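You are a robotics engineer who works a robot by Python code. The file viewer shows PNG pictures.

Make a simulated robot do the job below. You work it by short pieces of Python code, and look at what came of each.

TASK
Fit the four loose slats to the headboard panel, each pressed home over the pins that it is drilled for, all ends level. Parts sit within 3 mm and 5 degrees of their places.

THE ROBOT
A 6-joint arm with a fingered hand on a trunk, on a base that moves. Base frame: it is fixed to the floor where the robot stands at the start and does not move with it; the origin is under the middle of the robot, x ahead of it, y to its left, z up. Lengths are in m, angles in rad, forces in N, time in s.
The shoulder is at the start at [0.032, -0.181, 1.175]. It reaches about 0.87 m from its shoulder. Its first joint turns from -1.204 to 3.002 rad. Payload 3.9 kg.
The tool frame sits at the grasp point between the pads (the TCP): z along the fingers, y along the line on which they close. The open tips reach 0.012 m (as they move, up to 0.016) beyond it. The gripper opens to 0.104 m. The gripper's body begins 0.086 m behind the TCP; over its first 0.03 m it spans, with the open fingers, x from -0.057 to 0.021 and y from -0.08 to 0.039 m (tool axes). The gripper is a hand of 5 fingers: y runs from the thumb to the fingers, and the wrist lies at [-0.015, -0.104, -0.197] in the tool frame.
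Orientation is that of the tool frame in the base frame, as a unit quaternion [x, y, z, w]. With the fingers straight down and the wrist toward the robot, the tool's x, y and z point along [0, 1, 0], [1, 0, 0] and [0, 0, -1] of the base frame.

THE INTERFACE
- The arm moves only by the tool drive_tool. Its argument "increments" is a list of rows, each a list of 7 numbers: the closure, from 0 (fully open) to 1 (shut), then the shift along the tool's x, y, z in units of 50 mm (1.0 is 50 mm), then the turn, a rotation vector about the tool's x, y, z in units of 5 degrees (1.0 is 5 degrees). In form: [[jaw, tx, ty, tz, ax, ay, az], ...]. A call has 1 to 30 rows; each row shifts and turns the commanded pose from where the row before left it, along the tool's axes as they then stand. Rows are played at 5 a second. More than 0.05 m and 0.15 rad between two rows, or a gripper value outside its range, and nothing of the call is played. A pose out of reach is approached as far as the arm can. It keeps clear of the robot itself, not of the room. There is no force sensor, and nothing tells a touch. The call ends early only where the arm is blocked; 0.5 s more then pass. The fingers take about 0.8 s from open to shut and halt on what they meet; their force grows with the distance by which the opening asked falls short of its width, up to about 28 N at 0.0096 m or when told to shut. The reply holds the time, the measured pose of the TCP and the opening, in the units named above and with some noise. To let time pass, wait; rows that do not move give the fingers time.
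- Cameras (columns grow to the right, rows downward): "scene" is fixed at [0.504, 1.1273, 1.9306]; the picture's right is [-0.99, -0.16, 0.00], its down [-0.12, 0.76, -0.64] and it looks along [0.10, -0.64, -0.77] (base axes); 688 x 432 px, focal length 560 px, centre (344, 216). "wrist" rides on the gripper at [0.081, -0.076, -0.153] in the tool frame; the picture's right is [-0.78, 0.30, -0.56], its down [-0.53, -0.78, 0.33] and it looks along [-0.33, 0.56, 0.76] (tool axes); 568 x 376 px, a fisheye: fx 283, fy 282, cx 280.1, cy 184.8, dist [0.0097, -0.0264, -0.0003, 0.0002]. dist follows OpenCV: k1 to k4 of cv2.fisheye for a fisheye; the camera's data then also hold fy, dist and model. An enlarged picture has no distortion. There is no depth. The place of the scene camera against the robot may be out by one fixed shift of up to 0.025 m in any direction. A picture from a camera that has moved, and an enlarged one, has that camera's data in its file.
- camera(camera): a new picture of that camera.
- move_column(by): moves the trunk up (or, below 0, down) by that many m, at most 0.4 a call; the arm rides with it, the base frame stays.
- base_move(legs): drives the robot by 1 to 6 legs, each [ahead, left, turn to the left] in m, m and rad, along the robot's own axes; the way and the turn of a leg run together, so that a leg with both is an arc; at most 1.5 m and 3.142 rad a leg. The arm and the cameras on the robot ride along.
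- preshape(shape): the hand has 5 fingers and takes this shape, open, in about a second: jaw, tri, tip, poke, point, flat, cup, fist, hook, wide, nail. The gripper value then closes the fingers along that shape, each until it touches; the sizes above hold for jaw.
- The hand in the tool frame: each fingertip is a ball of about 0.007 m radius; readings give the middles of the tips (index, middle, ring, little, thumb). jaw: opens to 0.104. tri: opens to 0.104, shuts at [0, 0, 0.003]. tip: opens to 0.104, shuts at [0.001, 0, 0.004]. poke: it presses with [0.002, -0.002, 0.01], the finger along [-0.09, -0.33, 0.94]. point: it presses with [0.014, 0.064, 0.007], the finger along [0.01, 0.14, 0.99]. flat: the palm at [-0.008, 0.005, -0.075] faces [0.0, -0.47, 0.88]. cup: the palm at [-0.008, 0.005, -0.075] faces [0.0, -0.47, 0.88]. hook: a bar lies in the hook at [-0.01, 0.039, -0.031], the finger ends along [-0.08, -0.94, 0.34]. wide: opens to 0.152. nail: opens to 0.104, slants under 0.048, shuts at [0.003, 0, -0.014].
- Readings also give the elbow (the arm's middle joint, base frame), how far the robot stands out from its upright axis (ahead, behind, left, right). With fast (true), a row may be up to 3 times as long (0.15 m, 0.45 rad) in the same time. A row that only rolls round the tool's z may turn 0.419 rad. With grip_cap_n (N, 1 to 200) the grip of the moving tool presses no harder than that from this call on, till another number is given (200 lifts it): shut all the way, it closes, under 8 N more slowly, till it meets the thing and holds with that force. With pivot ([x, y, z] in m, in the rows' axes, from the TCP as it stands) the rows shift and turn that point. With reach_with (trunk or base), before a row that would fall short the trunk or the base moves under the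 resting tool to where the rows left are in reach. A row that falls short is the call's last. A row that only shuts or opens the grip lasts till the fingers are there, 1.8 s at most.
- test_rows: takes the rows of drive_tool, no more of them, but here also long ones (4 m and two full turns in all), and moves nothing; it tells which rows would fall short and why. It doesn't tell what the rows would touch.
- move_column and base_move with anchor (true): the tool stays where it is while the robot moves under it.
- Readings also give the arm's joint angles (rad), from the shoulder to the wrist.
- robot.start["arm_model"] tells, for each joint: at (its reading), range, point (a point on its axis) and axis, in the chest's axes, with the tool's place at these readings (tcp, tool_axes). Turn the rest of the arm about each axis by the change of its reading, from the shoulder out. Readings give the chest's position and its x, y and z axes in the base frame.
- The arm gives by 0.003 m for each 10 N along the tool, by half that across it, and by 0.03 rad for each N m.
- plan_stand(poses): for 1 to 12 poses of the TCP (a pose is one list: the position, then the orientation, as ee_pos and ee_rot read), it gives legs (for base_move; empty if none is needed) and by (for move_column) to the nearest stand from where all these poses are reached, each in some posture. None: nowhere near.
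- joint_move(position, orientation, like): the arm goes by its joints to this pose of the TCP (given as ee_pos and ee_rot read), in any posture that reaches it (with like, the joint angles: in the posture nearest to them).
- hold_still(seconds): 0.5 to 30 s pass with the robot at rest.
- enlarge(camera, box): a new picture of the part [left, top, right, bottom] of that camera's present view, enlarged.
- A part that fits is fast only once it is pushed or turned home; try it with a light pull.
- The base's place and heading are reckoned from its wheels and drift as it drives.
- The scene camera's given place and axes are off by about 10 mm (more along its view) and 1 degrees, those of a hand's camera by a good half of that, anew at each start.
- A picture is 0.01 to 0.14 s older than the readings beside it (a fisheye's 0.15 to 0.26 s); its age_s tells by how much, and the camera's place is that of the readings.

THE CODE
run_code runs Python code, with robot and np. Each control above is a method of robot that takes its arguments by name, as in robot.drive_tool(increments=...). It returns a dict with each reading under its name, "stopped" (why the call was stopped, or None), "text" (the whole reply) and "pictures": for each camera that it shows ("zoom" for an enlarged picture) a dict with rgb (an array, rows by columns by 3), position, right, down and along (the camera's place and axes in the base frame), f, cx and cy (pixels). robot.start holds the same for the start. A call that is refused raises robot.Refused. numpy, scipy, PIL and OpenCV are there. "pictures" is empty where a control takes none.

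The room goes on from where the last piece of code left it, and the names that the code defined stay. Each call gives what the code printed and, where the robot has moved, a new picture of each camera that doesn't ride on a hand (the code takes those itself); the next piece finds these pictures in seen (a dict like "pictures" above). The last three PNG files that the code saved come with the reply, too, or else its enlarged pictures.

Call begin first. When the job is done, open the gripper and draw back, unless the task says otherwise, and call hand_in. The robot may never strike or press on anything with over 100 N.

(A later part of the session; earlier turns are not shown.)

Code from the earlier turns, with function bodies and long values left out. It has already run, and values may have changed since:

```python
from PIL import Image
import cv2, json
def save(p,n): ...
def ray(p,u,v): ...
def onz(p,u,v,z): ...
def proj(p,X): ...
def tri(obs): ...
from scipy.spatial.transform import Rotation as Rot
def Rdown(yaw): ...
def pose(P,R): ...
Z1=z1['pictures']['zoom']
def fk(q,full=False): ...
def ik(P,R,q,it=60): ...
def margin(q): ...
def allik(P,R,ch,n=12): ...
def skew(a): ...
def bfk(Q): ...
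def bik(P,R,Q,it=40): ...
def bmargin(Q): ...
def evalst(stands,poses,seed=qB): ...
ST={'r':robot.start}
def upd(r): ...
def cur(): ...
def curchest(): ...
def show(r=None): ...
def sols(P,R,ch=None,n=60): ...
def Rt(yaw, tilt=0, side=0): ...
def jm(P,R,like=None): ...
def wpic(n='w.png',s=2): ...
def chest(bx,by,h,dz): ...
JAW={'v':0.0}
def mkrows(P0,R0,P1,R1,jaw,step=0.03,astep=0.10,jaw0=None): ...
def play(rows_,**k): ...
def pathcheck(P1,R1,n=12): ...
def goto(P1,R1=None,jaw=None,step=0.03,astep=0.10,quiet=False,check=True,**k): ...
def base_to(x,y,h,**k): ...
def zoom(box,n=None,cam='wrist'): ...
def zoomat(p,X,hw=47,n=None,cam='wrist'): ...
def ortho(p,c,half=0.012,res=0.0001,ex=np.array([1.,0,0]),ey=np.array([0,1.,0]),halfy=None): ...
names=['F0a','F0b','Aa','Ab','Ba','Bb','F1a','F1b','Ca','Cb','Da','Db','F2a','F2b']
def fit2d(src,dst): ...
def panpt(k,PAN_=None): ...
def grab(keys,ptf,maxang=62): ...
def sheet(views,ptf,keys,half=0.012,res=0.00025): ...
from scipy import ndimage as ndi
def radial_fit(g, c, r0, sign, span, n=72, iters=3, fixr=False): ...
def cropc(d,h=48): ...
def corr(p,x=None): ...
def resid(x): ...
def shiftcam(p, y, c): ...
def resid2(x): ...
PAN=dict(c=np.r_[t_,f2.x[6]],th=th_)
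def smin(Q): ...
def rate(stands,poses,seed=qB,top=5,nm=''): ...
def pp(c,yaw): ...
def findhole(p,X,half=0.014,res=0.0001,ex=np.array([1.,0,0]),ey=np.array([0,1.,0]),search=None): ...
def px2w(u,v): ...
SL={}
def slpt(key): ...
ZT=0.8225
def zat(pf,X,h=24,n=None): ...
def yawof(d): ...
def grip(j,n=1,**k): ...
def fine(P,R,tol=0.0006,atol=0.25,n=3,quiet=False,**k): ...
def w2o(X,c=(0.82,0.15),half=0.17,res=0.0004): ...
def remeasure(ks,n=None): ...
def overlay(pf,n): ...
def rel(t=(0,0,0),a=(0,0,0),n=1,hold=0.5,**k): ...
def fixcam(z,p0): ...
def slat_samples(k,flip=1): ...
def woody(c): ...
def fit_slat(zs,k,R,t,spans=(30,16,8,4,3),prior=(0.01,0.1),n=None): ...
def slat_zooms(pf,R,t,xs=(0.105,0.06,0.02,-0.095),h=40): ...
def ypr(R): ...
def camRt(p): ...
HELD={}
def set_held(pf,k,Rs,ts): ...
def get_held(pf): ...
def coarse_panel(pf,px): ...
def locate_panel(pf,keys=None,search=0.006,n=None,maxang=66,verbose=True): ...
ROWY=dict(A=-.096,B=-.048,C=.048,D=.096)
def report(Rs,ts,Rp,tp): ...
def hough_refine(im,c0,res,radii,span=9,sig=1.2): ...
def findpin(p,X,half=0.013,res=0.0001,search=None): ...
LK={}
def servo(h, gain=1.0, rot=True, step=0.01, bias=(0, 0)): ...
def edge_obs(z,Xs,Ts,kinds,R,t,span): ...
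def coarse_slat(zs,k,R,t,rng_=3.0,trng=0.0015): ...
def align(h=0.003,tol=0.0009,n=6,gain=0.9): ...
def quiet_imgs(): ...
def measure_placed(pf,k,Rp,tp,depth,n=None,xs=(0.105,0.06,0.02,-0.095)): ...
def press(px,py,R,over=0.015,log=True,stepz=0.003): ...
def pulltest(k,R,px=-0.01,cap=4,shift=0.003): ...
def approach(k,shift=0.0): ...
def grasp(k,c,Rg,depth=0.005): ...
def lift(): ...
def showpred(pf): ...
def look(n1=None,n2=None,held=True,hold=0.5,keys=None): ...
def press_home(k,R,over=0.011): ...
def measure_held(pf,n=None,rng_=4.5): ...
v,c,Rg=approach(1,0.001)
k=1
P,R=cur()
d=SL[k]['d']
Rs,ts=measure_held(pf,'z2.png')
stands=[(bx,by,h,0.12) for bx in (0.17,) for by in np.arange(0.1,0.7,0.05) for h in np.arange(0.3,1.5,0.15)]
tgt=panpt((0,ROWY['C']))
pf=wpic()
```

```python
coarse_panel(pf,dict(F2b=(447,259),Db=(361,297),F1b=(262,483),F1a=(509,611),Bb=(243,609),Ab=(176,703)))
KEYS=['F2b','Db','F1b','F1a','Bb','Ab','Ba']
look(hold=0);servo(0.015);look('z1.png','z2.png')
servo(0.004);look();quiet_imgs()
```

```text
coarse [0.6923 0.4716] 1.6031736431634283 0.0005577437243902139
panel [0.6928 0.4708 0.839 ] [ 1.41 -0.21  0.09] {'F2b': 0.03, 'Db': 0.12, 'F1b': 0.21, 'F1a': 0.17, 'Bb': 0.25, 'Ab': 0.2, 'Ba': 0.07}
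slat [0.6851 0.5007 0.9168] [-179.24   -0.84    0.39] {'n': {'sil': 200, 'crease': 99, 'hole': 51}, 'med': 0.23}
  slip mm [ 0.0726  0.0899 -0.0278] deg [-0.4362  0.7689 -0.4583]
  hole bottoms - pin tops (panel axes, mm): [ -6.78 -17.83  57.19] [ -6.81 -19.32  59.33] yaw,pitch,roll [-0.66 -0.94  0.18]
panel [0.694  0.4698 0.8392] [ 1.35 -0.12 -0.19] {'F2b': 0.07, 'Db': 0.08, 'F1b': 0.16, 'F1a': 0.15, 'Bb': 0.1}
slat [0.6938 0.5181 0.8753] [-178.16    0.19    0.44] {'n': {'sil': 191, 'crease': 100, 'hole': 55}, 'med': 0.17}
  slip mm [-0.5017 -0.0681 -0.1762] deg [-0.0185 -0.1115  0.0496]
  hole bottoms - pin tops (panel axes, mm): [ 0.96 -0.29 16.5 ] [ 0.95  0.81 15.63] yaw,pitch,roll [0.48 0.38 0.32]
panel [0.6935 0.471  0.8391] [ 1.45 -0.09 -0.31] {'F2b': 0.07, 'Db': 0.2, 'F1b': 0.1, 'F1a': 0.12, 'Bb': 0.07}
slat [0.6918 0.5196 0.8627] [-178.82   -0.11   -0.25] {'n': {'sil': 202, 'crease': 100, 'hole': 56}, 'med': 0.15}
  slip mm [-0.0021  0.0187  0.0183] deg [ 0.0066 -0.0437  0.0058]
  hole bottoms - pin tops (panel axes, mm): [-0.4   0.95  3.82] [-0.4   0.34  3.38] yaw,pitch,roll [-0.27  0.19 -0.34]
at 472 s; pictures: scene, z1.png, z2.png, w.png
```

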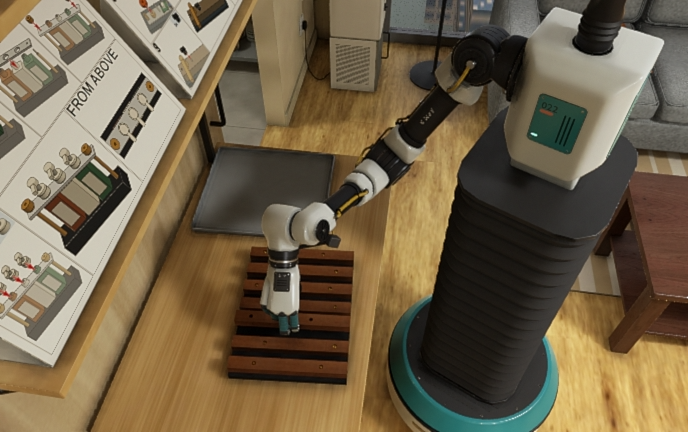

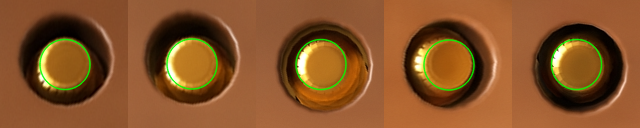

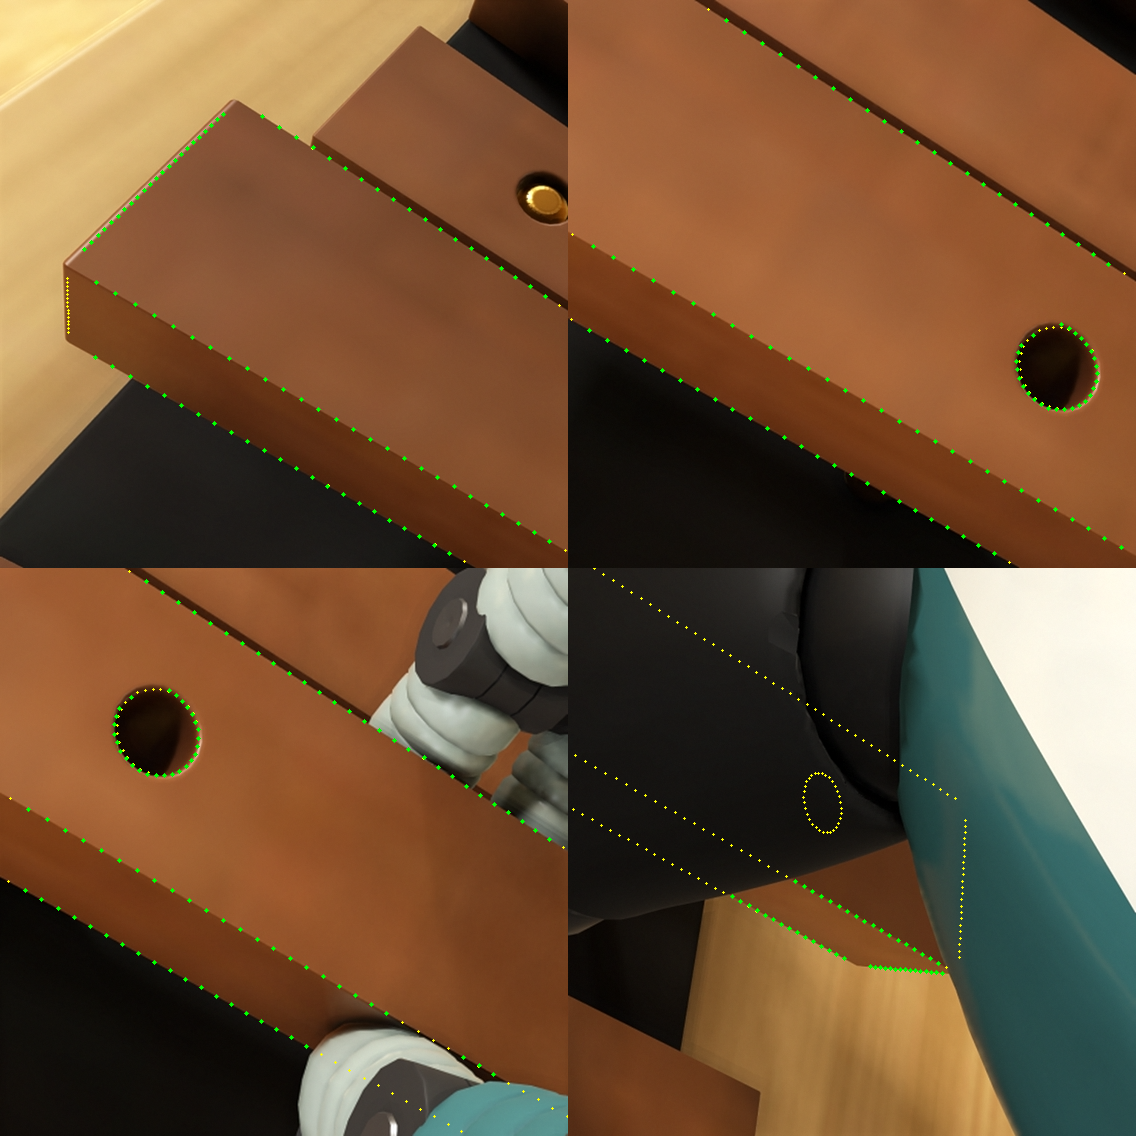

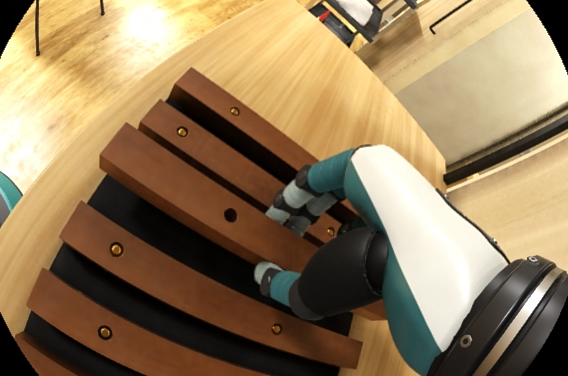

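```python
servo(-0.005,gain=0.8,step=0.005);look();show();quiet_imgs()
```

```text
panel [0.6936 0.4702 0.8383] [ 1.43 -0.09 -0.26] {'F2b': 0.07, 'Db': 0.11, 'F1b': 0.14, 'F1a': 0.1, 'Bb': 0.08}
slat [0.6923 0.518  0.8553] [-178.49   -0.01    0.07] {'n': {'sil': 203, 'crease': 98, 'hole': 50}, 'med': 0.15}
  slip mm [-0.4155  0.0319  0.4052] deg [-0.0398 -0.2547  0.3153]
  hole bottoms - pin tops (panel axes, mm): [-0.11 -0.22 -2.75] [-0.11 -0.03 -3.3 ] yaw,pitch,roll [ 0.08  0.25 -0.03]
t 473.4 P [0.6925 0.5159 0.8531] yaw 91.03 z [-0.006   0.0039 -1.    ] open 0.0233 q [0.234, 0.424, 0.0, 1.627, 0.749, -1.278, -0.513] elb [0.5002, 0.1785, 1.0141] base [0.1689, 0.2403, 1.057]
at 473 s; pictures: scene, w.png
```

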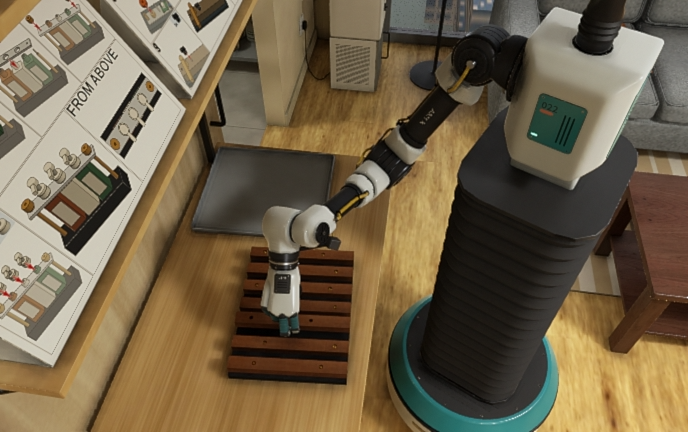

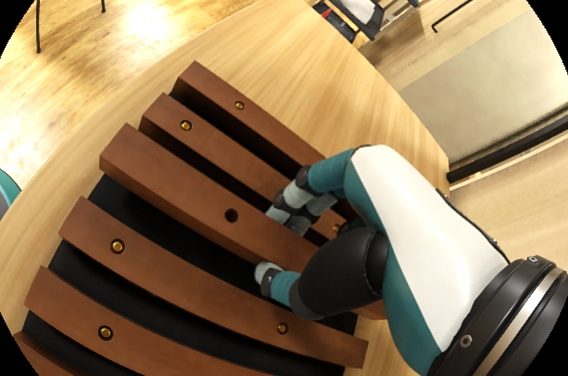

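```python
rel((0,0,0.004),n=2,hold=0);look();show()
if LK['E'][:,2].max()<-0.005:
    rel((0,0,max(0.001,min(0.005,cur()[0][2]-0.8435))),n=2,hold=0);look();show()
if LK['E'][:,2].max()<-0.009:
    grip(0.75);grip(0.68);rel((0,0,-0.045),n=6);show()
    pf=wpic();Rp,tp,_=locate_panel(pf,KEYS);E=measure_placed(pf,1,Rp,tp,0.018)
else: quiet_imgs()
```

```text
panel [0.6933 0.4699 0.8395] [ 1.26 -0.02 -0.27] {'F2b': 0.19, 'Db': 0.32, 'F1b': 0.13, 'F1a': 0.06, 'Bb': 0.04}
slat [0.6922 0.518  0.8493] [-178.64   -0.83    0.22] {'n': {'sil': 205, 'crease': 97, 'hole': 54}, 'med': 0.17}
  slip mm [ 0.3334 -0.2766 -0.4413] deg [0.0498 0.9447 0.008 ]
  hole bottoms - pin tops (panel axes, mm): [  0.19  -0.05 -10.54] [ 0.18  0.18 -9.27] yaw,pitch,roll [ 0.1  -0.56  0.19]
t 474.6 P [0.692  0.5157 0.8461] yaw 91.15 z [-0.012   0.0019 -0.9999] open 0.0233 q [0.234, 0.419, 0.0, 1.607, 0.747, -1.267, -0.524] elb [0.4984, 0.1786, 1.0125] base [0.1689, 0.2403, 1.057]
panel [0.6945 0.47   0.8394] [ 1.41  0.   -0.25] {'F2b': 0.18, 'Db': 0.32, 'F1b': 0.11, 'F1a': 0.06, 'Bb': 0.03}
slat [0.6934 0.5181 0.847 ] [-178.53   -0.35    0.25] {'n': {'sil': 205, 'crease': 97, 'hole': 56}, 'med': 0.21}
  slip mm [0.1082 0.0345 0.0777] deg [ 0.0477 -0.444  -0.0394]
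  hole bottoms - pin tops (panel axes, mm): [  0.16   0.01 -12.4 ] [  0.16   0.14 -12.19] yaw,pitch,roll [ 0.06 -0.09  0.25]
t 475.7 P [0.6923 0.5165 0.8422] yaw 91.15 z [-0.012   0.0019 -0.9999] open 0.0233 q [0.236, 0.417, 0.0, 1.599, 0.747, -1.262, -0.531] elb [0.4986, 0.1791, 1.0122] base [0.1689, 0.2403, 1.057]
open 0.0253 [[0.0092, 0.0207, 0.0042], [-0.009, 0.021, 0.0041], [-0.0246, -0.0043, -0.0651], [-0.037, -0.0062, -0.0705], [-0.0006, -0.0202, 0.0031]]
open 0.0335 [[0.0091, 0.0239, 0.0041], [-0.0091, 0.0241, 0.0036], [-0.025, -0.0065, -0.0601], [-0.0365, -0.0089, -0.0651], [-0.0002, -0.0234, 0.0035]]
t 479.5 P [0.694  0.515  0.8894] yaw 91.15 z [-0.012   0.0019 -0.9999] open 0.0334 q [0.246, 0.466, 0.0, 1.712, 0.773, -1.351, -0.443] elb [0.5126, 0.1754, 1.0209] base [0.1689, 0.2403, 1.057]
panel [0.6931 0.471  0.838 ] [ 1.33 -0.15 -0.25] {'F2b': 0.11, 'Db': 0.12, 'F1b': 0.15, 'F1a': 0.17, 'Bb': 0.07}
slat 1 hole tops - pin tops mm [ 0.07  0.06 -0.97] [ 0.07  0.25 -1.01] ypr [ 0.09  0.02 -0.43] {'n': {'sil': 250, 'crease': 114, 'hole': 64}, 'med': 0.1}
at 479 s; pictures: scene, w.png
```

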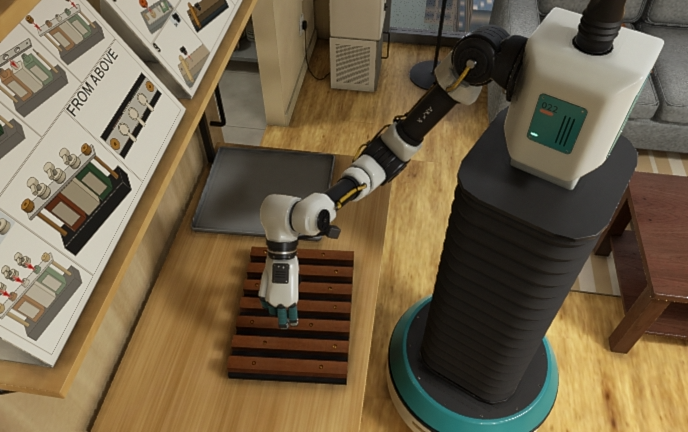

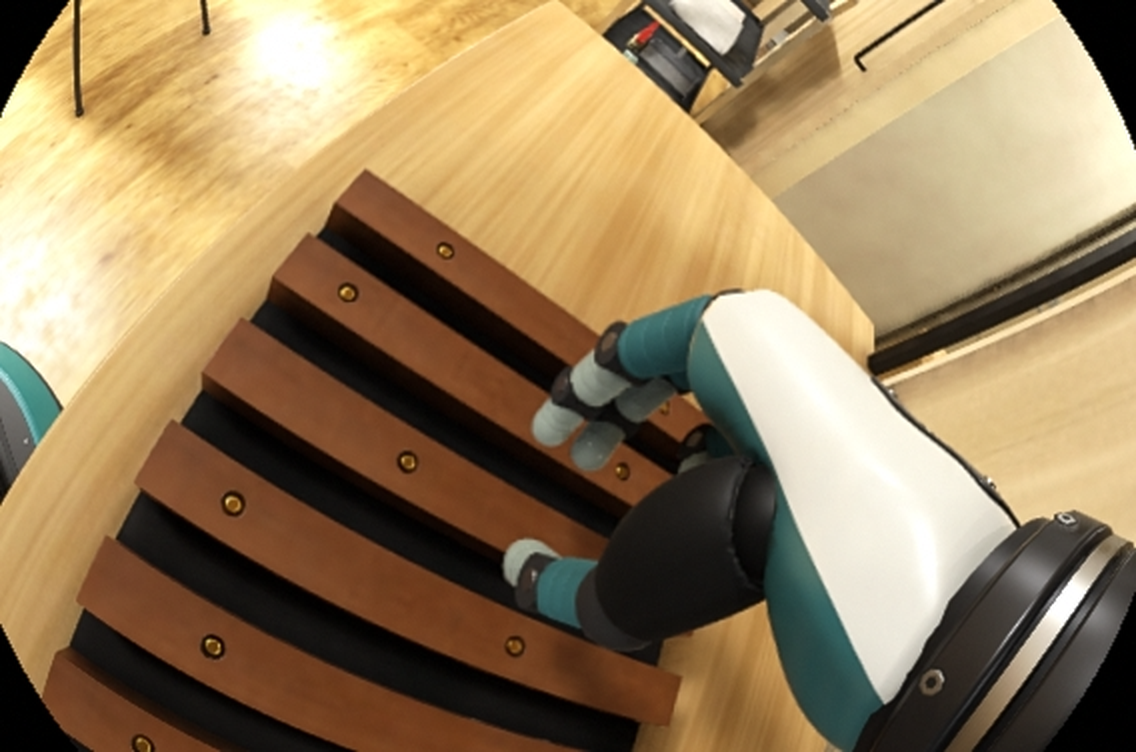

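```python
Rr=Rt(np.degrees(PAN['th'])+90)
goto(panpt((0,ROWY['C']))+[0,0,0.055],Rr)
press_home(1,Rr)
E=pulltest(1,Rr,px=0.005,shift=0.002)
```

```text
t 480.1 P [0.6901 0.5191 0.8916] yaw 91.60 z [ 0.0059  0.0041 -1.    ] open 0.0334 q [0.251, 0.449, 0.0, 1.723, 0.749, -1.361, -0.452] elb [0.5082, 0.1773, 1.0188] base [0.1689, 0.2403, 1.057]
  over 11.5 dP [2.8 3.3 1.4] tilt [-1.03 -0.58  0.11] tip [0.0038, -0.0021, 0.0019] tipw [0.1 0.9 9.6]
  held dP [2.7 3.  1.5] tilt [-1.03 -0.58  0.11] tip [0.0038, -0.0021, 0.0019]
t 490.9 P [0.6654 0.5181 0.8667] yaw 91.03 z [-0.006   0.0039 -1.    ] open 0.0 q [0.195, 0.387, 0.0, 1.742, 0.691, -1.33, -0.45] elb [0.4857, 0.1745, 1.0054] base [0.1689, 0.2403, 1.057]
  over 12.3 dP [2.8 0.3 1.8] tilt [-0.57 -0.24 -0.12] tip [0.0033, -0.0027, 0.0021] tipw [ 2.3 -1.  10.2]
  held dP [2.7 0.  2.3] tilt [-0.57 -0.24 -0.12] tip [0.0035, -0.0024, 0.0024]
t 500.3 P [0.7738 0.5214 0.8676] yaw 91.49 z [-0.0001  0.004  -1.    ] open 0.0 q [0.456, 0.503, 0.0, 1.307, 0.866, -1.272, -0.691] elb [0.5497, 0.2131, 1.0547] base [0.1689, 0.2403, 1.057]
open 0.035 [[0.0007, 0.0237, 0.0036], [-0.0084, -0.0038, -0.0466], [-0.0251, -0.008, -0.055], [-0.0361, -0.0082, -0.0612], [-0.0005, -0.0265, 0.0031]]
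t 507.7 P [0.6954 0.5176 0.8377] yaw 91.60 z [ 0.006   0.0001 -1.    ] open 0.0346 q [0.246, 0.407, 0.0, 1.567, 0.733, -1.25, -0.564] elb [0.4994, 0.1818, 1.0128] base [0.1689, 0.2403, 1.057]
[0.0007, 0.0226, 0.0037] [-0.0003, -0.0235, 0.0031]
open 0.0233 [[0.0001, 0.0196, 0.0042], [-0.0091, -0.0043, -0.0508], [-0.0252, -0.0064, -0.0594], [-0.0355, -0.008, -0.0652], [0.0, -0.0185, 0.0032]]
t 510.3 P [0.6959 0.5173 0.84  ] yaw 91.60 z [ 0.0041 -0.0039 -1.    ] open 0.0212 q [0.244, 0.407, 0.0, 1.58, 0.731, -1.26, -0.555] elb [0.4994, 0.1818, 1.0128] base [0.1689, 0.2403, 1.057]
[0.0001, 0.0196, 0.0042] [0.0002, -0.0197, 0.0022]
panel [0.6946 0.4705 0.8376] [ 1.44 -0.05 -0.27] {'F2b': 0.07, 'Db': 0.21, 'F1b': 0.14, 'F1a': 0.12, 'Bb': 0.1}
slat 1 hole tops - pin tops mm [ 0.52  0.28 -0.25] [ 0.52  0.44 -0.5 ] ypr [ 0.07  0.11 -0.25] {'n': {'sil': 208, 'crease': 100, 'hole': 54}, 'med': 0.11}
open 0.0358 [[0.0003, 0.0226, 0.0031], [-0.0089, -0.0044, -0.047], [-0.025, -0.0075, -0.056], [-0.0354, -0.0079, -0.0617], [0.0004, -0.0234, 0.0025]]
at 516 s; pictures: scene, z1.png, w.png
```

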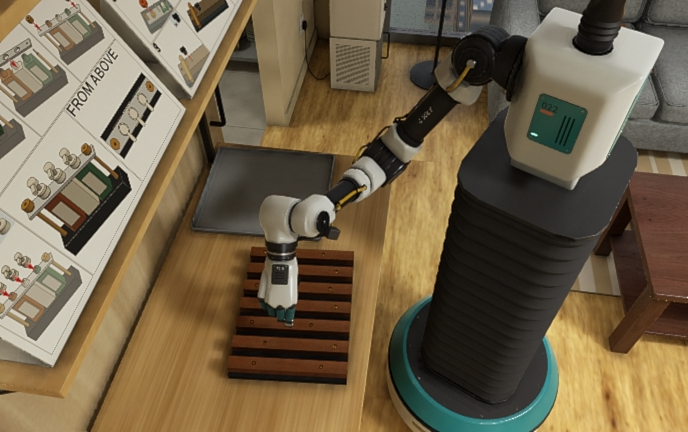

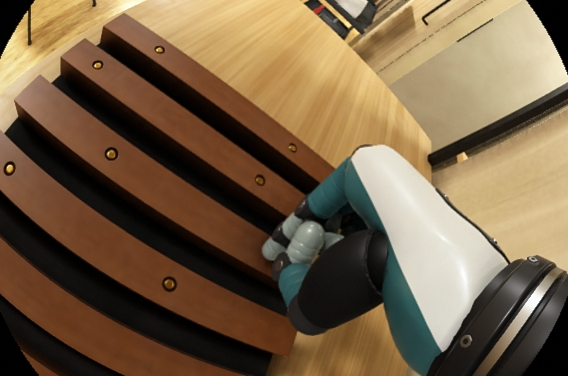

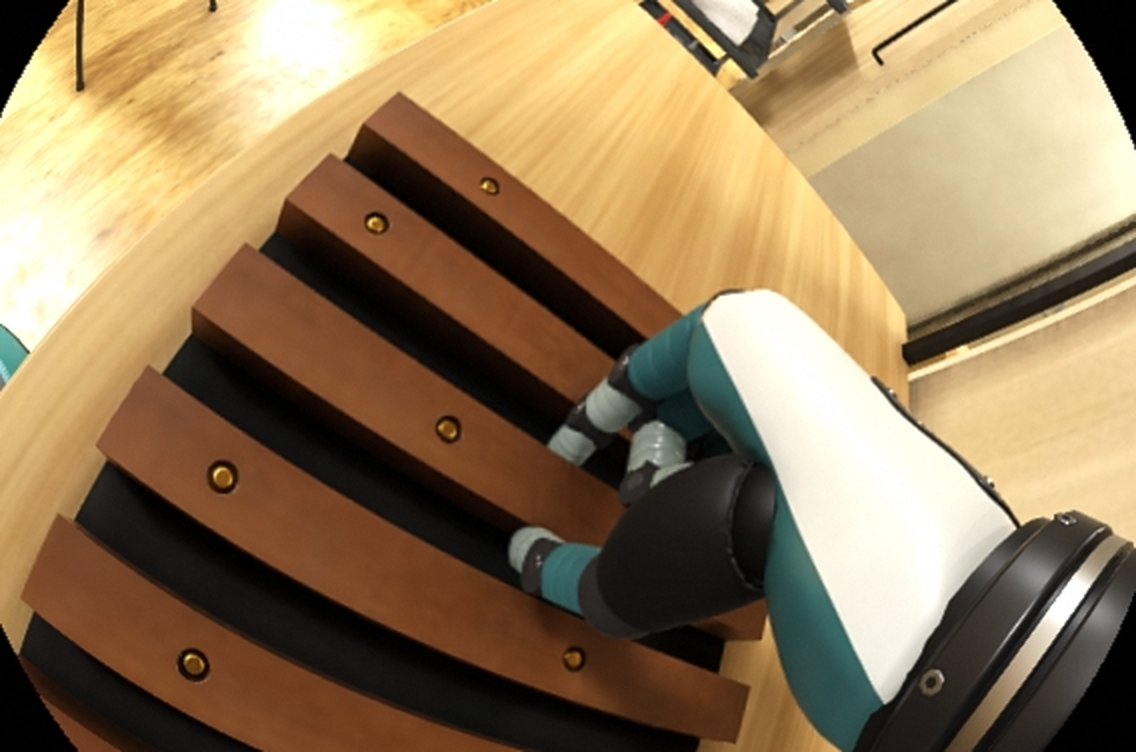

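```python
X=panpt((0.01,ROWY['C']))-Rr[:,1]*0.003
goto(X+[0,0,0.012],Rr,step=0.012,quiet=True);upd(robot.hold_still(seconds=0.5))
goto(X+[0,0,-0.001],Rr,step=0.005,quiet=True);upd(robot.hold_still(seconds=0.5));show()
grip(1.0,grip_cap_n=4)
rel((0,0,-0.010),n=4);show();print(ST['r']['fingertips'][0],ST['r']['fingertips'][4])
pf=wpic();Rp,tp,_=locate_panel(pf,KEYS);E=measure_placed(pf,1,Rp,tp,0.018)
if E[:,2].max()>0.002: rel((0,0,0.009),n=3)
grip(0.66,grip_cap_n=200);rel((0,0,-0.05),n=5);show()
```

```text
t 519.0 P [0.7031 0.5158 0.8379] yaw 91.03 z [ 0.002  0.004 -1.   ] open 0.0337 q [0.251, 0.422, 0.0, 1.555, 0.754, -1.239, -0.562] elb [0.5029, 0.1831, 1.0143] base [0.1689, 0.2404, 1.057]
open 0.0239 [[0.0005, 0.0219, 0.0044], [-0.0081, -0.0042, -0.0513], [-0.0253, -0.0071, -0.0593], [-0.0361, -0.0081, -0.0651], [-0.0003, -0.0167, 0.0032]]
t 522.2 P [0.7027 0.5151 0.8462] yaw 91.15 z [-0.     0.004 -1.   ] open 0.0206 q [0.244, 0.436, 0.0, 1.585, 0.763, -1.255, -0.543] elb [0.5045, 0.1784, 1.0146] base [0.1689, 0.2403, 1.057]
[0.0005, 0.0219, 0.0044] [0.0004, -0.0149, 0.003]
panel [0.6932 0.47   0.8388] [ 1.32 -0.03 -0.28] {'F2b': 0.17, 'Db': 0.33, 'F1b': 0.13, 'F1a': 0.08, 'Bb': 0.07}
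slat 1 hole tops - pin tops mm [ 0.44  0.32 -0.4 ] [ 0.44  0.51 -0.73] ypr [ 0.08  0.15 -0.19] {'n': {'sil': 218, 'crease': 101, 'hole': 60}, 'med': 0.11}
open 0.0362 [[-0.0005, 0.0249, 0.004], [-0.009, -0.0039, -0.0477], [-0.0249, -0.0045, -0.0577], [-0.0365, -0.0078, -0.0622], [0.0001, -0.0245, 0.0027]]
t 525.5 P [0.7034 0.5146 0.8964] yaw 91.15 z [-0.002  0.004 -1.   ] open 0.0371 q [0.264, 0.487, 0.0, 1.702, 0.789, -1.356, -0.449] elb [0.5216, 0.1724, 1.0284] base [0.1689, 0.2403, 1.057]
at 526 s; pictures: scene, w.png
```

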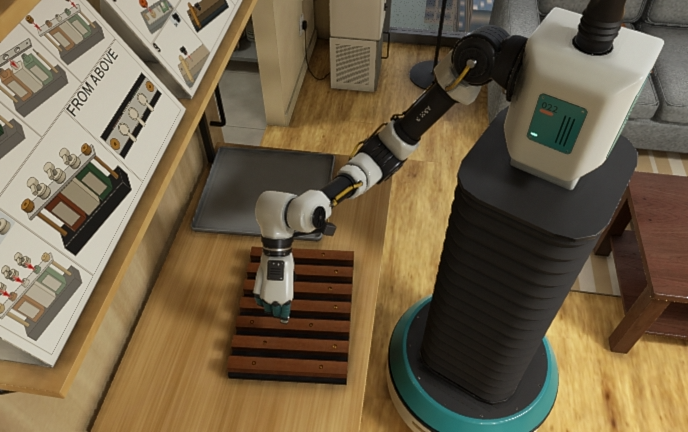

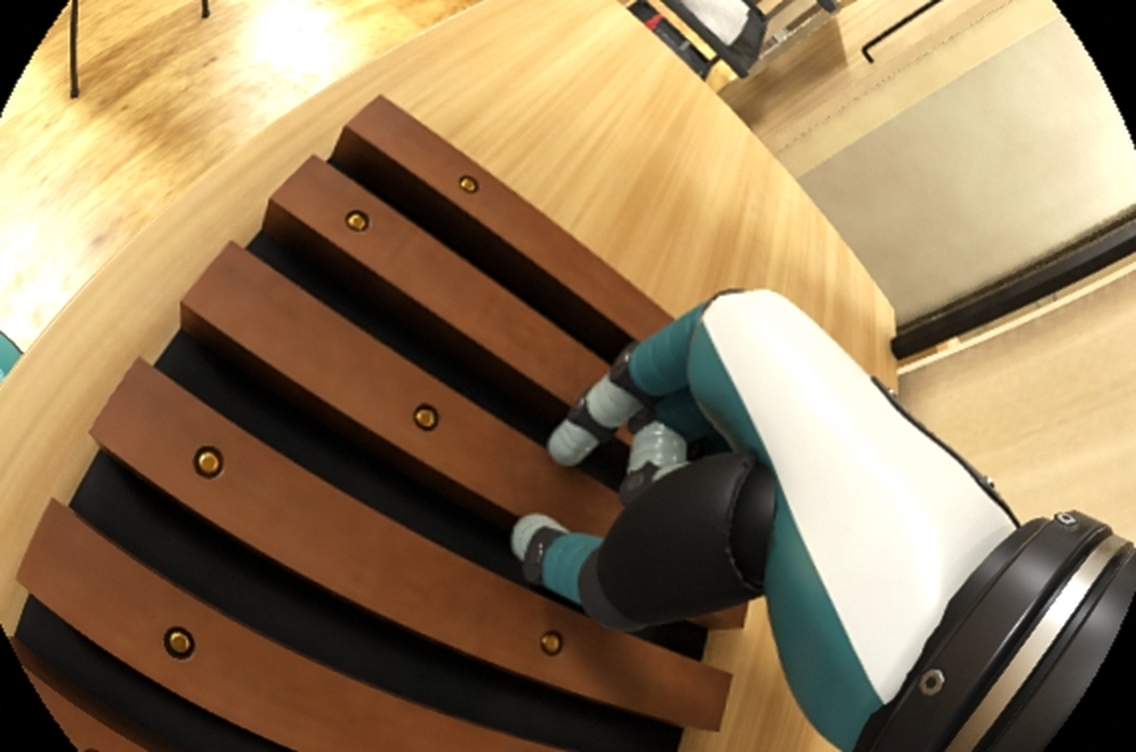

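```python
P,R=cur();goto([0.76,0.46,0.95],Rt(75))
upd(robot.preshape(shape='jaw'));JAW['v']=0.0
goto([0.81,0.46,0.96],Rt(75));upd(robot.hold_still(seconds=0.7))
pf=wpic();Rp,tp,_=locate_panel(pf,names,n='z2.png')
ex,ey=Rp[:,0],Rp[:,1]
im=ortho(corr(pf),tp,0.15,0.0004,ex,ey,0.18)
for x in(-0.125,0.125):
    u=int(round((x+0.15)/0.0004));cv2.line(im,(u,0),(u,im.shape[0]),(0,255,0),1)
Image.fromarray(im).save('z1.png')
for nm,y in (('F0',-.144),('A',-.096),('B',-.048),('F1',0),('C',.048),('D',.096),('F2',.144)):
    out=[]
    for x in(-0.125,0.125):
        X=tp+Rp@[x,y,0];z=zat(pf,X);a=ortho(z,X,0.005,0.0001,ex,ey,0.006).astype(float).mean(0)
        g=np.linalg.norm(ndi.gaussian_filter1d(a,1.5,axis=0,order=1),axis=1);out.append((round((g.argmax()-50)*0.1,1),round(g.max(),1)))
    print(nm,'end offsets mm (edge strength)',out)
```

```text
t 526.9 P [0.7599 0.4595 0.9506] yaw 75.41 z [-0.0015  0.0042 -1.    ] open 0.0371 q [0.164, 0.778, 0.0, 1.824, 0.869, -1.257, -0.073] elb [0.5693, 0.1044, 1.0738] base [0.1689, 0.2403, 1.057]
t 528.9 P [0.8099 0.4602 0.9589] yaw 74.48 z [ 0.0012 -0.0062 -1.    ] open 0.1014 q [0.304, 0.78, 0.0, 1.641, 0.911, -1.285, -0.192] elb [0.584, 0.1296, 1.0837] base [0.1689, 0.2403, 1.057]
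panel [0.6939 0.4692 0.8378] [1.44 0.   0.05] {'F0b': 0.04, 'Aa': 0.15, 'Ba': 0.19, 'Bb': 0.06, 'F1a': 0.03, 'F1b': 0.05, 'Ca': 0.05, 'Cb': 0.11, 'Da': 0.07, 'Db': 0.07, 'F2a': 0.04, 'F2b': 0.04}
F0 end offsets mm (edge strength) [(np.float64(-5.0), np.float64(0.0)), (np.float64(-5.0), np.float64(0.0))]
A end offsets mm (edge strength) [(np.float64(-5.0), np.float64(0.0)), (np.float64(0.2), np.float64(5.9))]
B end offsets mm (edge strength) [(np.float64(-5.0), np.float64(0.0)), (np.float64(0.4), np.float64(8.4))]
F1 end offsets mm (edge strength) [(np.float64(-2.2), np.float64(6.0)), (np.float64(0.0), np.float64(5.6))]
C end offsets mm (edge strength) [(np.float64(0.5), np.float64(24.7)), (np.float64(0.4), np.float64(9.4))]
D end offsets mm (edge strength) [(np.float64(-0.1), np.float64(28.0)), (np.float64(-0.1), np.float64(4.6))]
F2 end offsets mm (edge strength) [(np.float64(0.0), np.float64(26.2)), (np.float64(0.1), np.float64(33.0))]
at 530 s; pictures: scene, w.png, z2.png, z1.png
```

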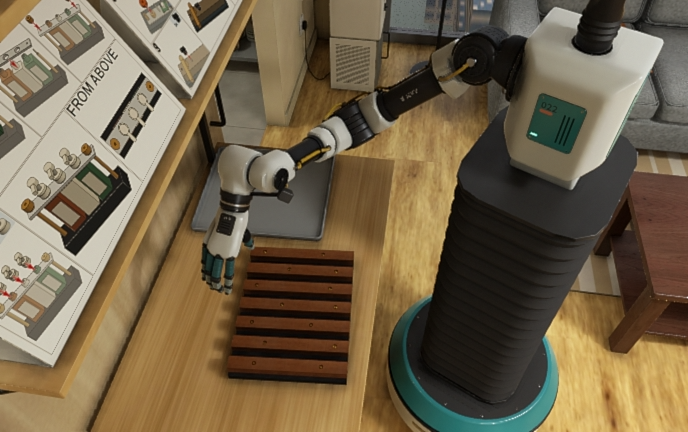

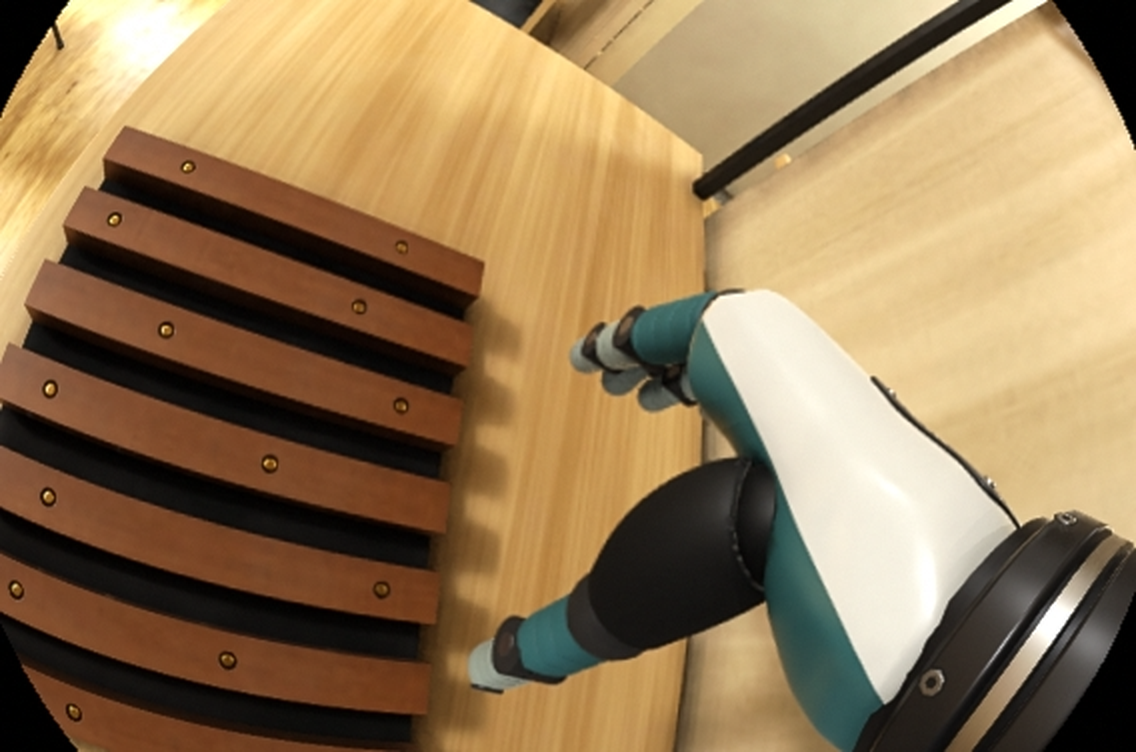

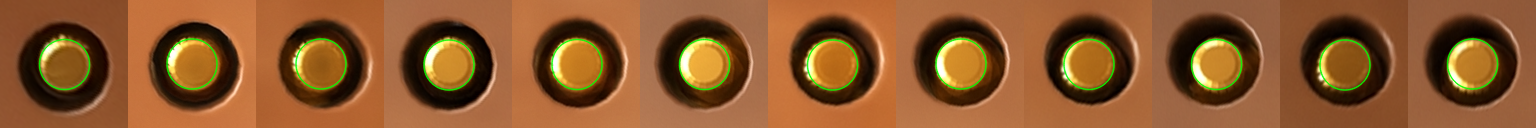

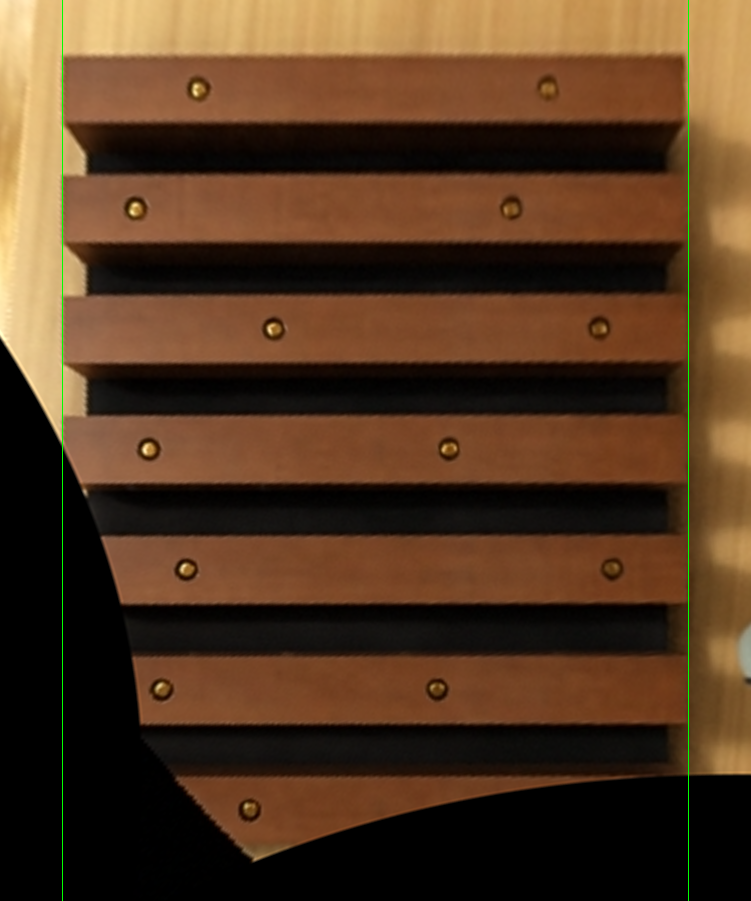

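```python
goto([0.66,0.20,1.03],Rt(30,10))
upd(robot.hold_still(seconds=1.0))
z=zoom([200,235,380,395],None,'scene')
Image.fromarray(np.hstack([Z1['rgb'],z['rgb']])).save('z1.png');show()
```

```text
Traceback (most recent call last):
  File "code88", line 1, in <module>
    goto([0.66,0.20,1.03],Rt(30,10))
    ~~~~^^^^^^^^^^^^^^^^^^^^^^^^^^^^
  File "code13", line 30, in goto
    if not ok or jump>0.6: raise Exception('path not good %s %s %s %s'%(ok,q,mm,jump))
                           ^^^^^^^^^^^^^^^^^^^^^^^^^^^^^^^^^^^^^^^^^^^^^^^^^^^^^^^^^^^
Exception: path not good False [-0.403   1.4375  0.      1.9887  0.8546 -0.6525  0.6409] -1 0.45983663580351875
at 530 s; pictures: none, as the robot has not moved
```

```python
for Pq,Rq in (([0.75,0.25,1.02],Rt(30)),([0.78,0.28,1.02],Rt(40)),([0.72,0.32,1.03],Rt(40))):
    ok,q,mm,j=pathcheck(Pq,Rq,24);print(Pq,ok,mm,j)
    if ok and j<0.15: goto(Pq,Rq);break
upd(robot.hold_still(seconds=1.0))
z=zoom([200,235,380,395],None,'scene')
Image.fromarray(np.hstack([Z1['rgb'],z['rgb']])).save('z1.png');show()
```

```text
[0.75, 0.25, 1.02] False -1 0.15265535257943408
[0.78, 0.28, 1.02] False -1 0.21537867772274377
[0.72, 0.32, 1.03] False -1 0.196253091132069
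t 530.6 P [0.8097 0.4604 0.9586] yaw 74.48 z [ 0.0012 -0.0062 -1.    ] open 0.1014 q [0.302, 0.778, 0.0, 1.642, 0.911, -1.283, -0.19] elb [0.584, 0.1296, 1.0837] base [0.1689, 0.2403, 1.057]
at 531 s; pictures: scene, z1.png
```

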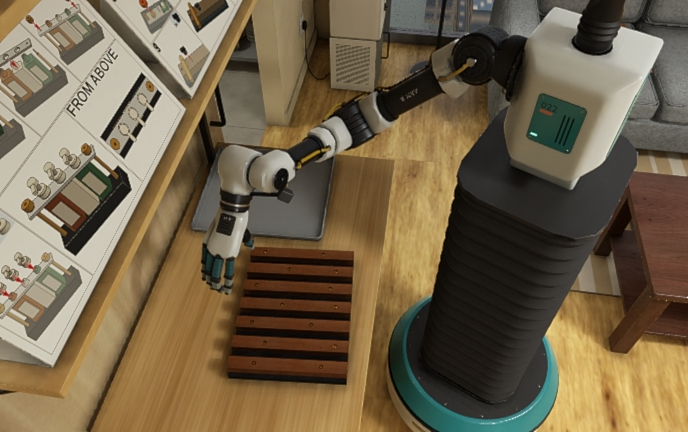

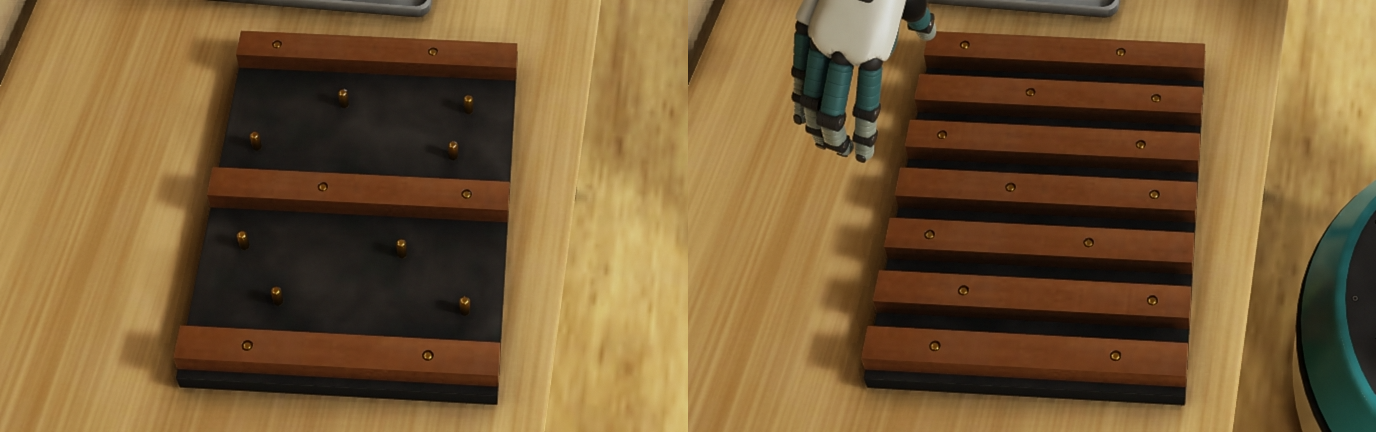

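```python
goto([0.73,0.46,0.97],Rt(65))
bx,by,bh=ST['r']['robot x, y, heading'];base_to(bx,by,0.0)
upd(robot.hold_still(seconds=1.0))
z=zoom([170,135,380,395],'z1.png','scene');show()
```

```text
t 531.7 P [0.7285 0.4615 0.9721] yaw 65.29 z [ 0.0028  0.0035 -1.    ] open 0.1014 q [0.119, 0.724, 0.0, 1.997, 0.665, -1.354, 0.202] elb [0.5545, 0.1052, 1.0582] base [0.1689, 0.2403, 1.057]
t 534.7 P [ 0.6335 -0.1419  0.9729] yaw 4.13 z [ 0.0028  0.0001 -1.    ] open 0.1014 q [0.117, 0.728, 0.0, 1.997, 0.672, -1.353, 0.202] elb [0.2366, -0.1647, 1.059] base [0.1747, 0.243, -0.014]
t 535.7 P [ 0.6331 -0.1407  0.9708] yaw 4.21 z [ 0.0015 -0.0014 -1.    ] open 0.1014 q [0.119, 0.728, 0.0, 1.997, 0.672, -1.354, 0.202] elb [0.2359, -0.1629, 1.0575] base [0.1747, 0.243, -0.012]
at 536 s; pictures: scene, z1.png
```

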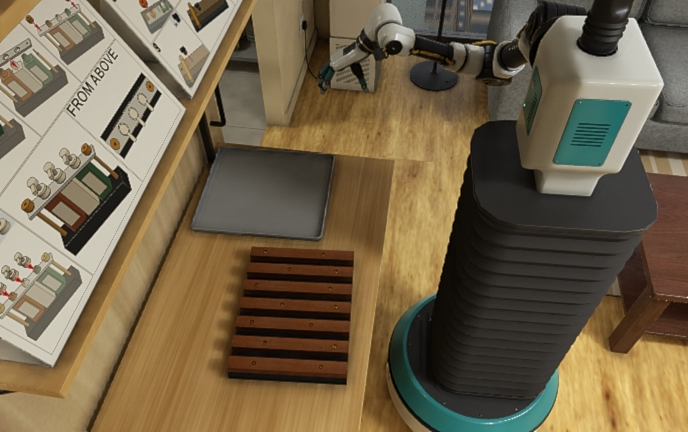

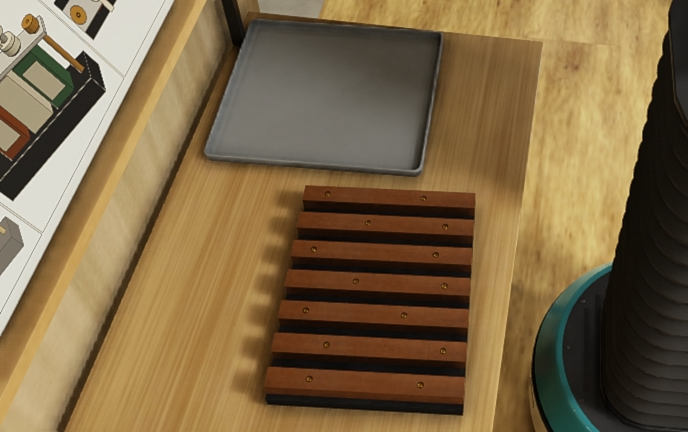

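Request:
hand_in()

```text
Handed in.
```

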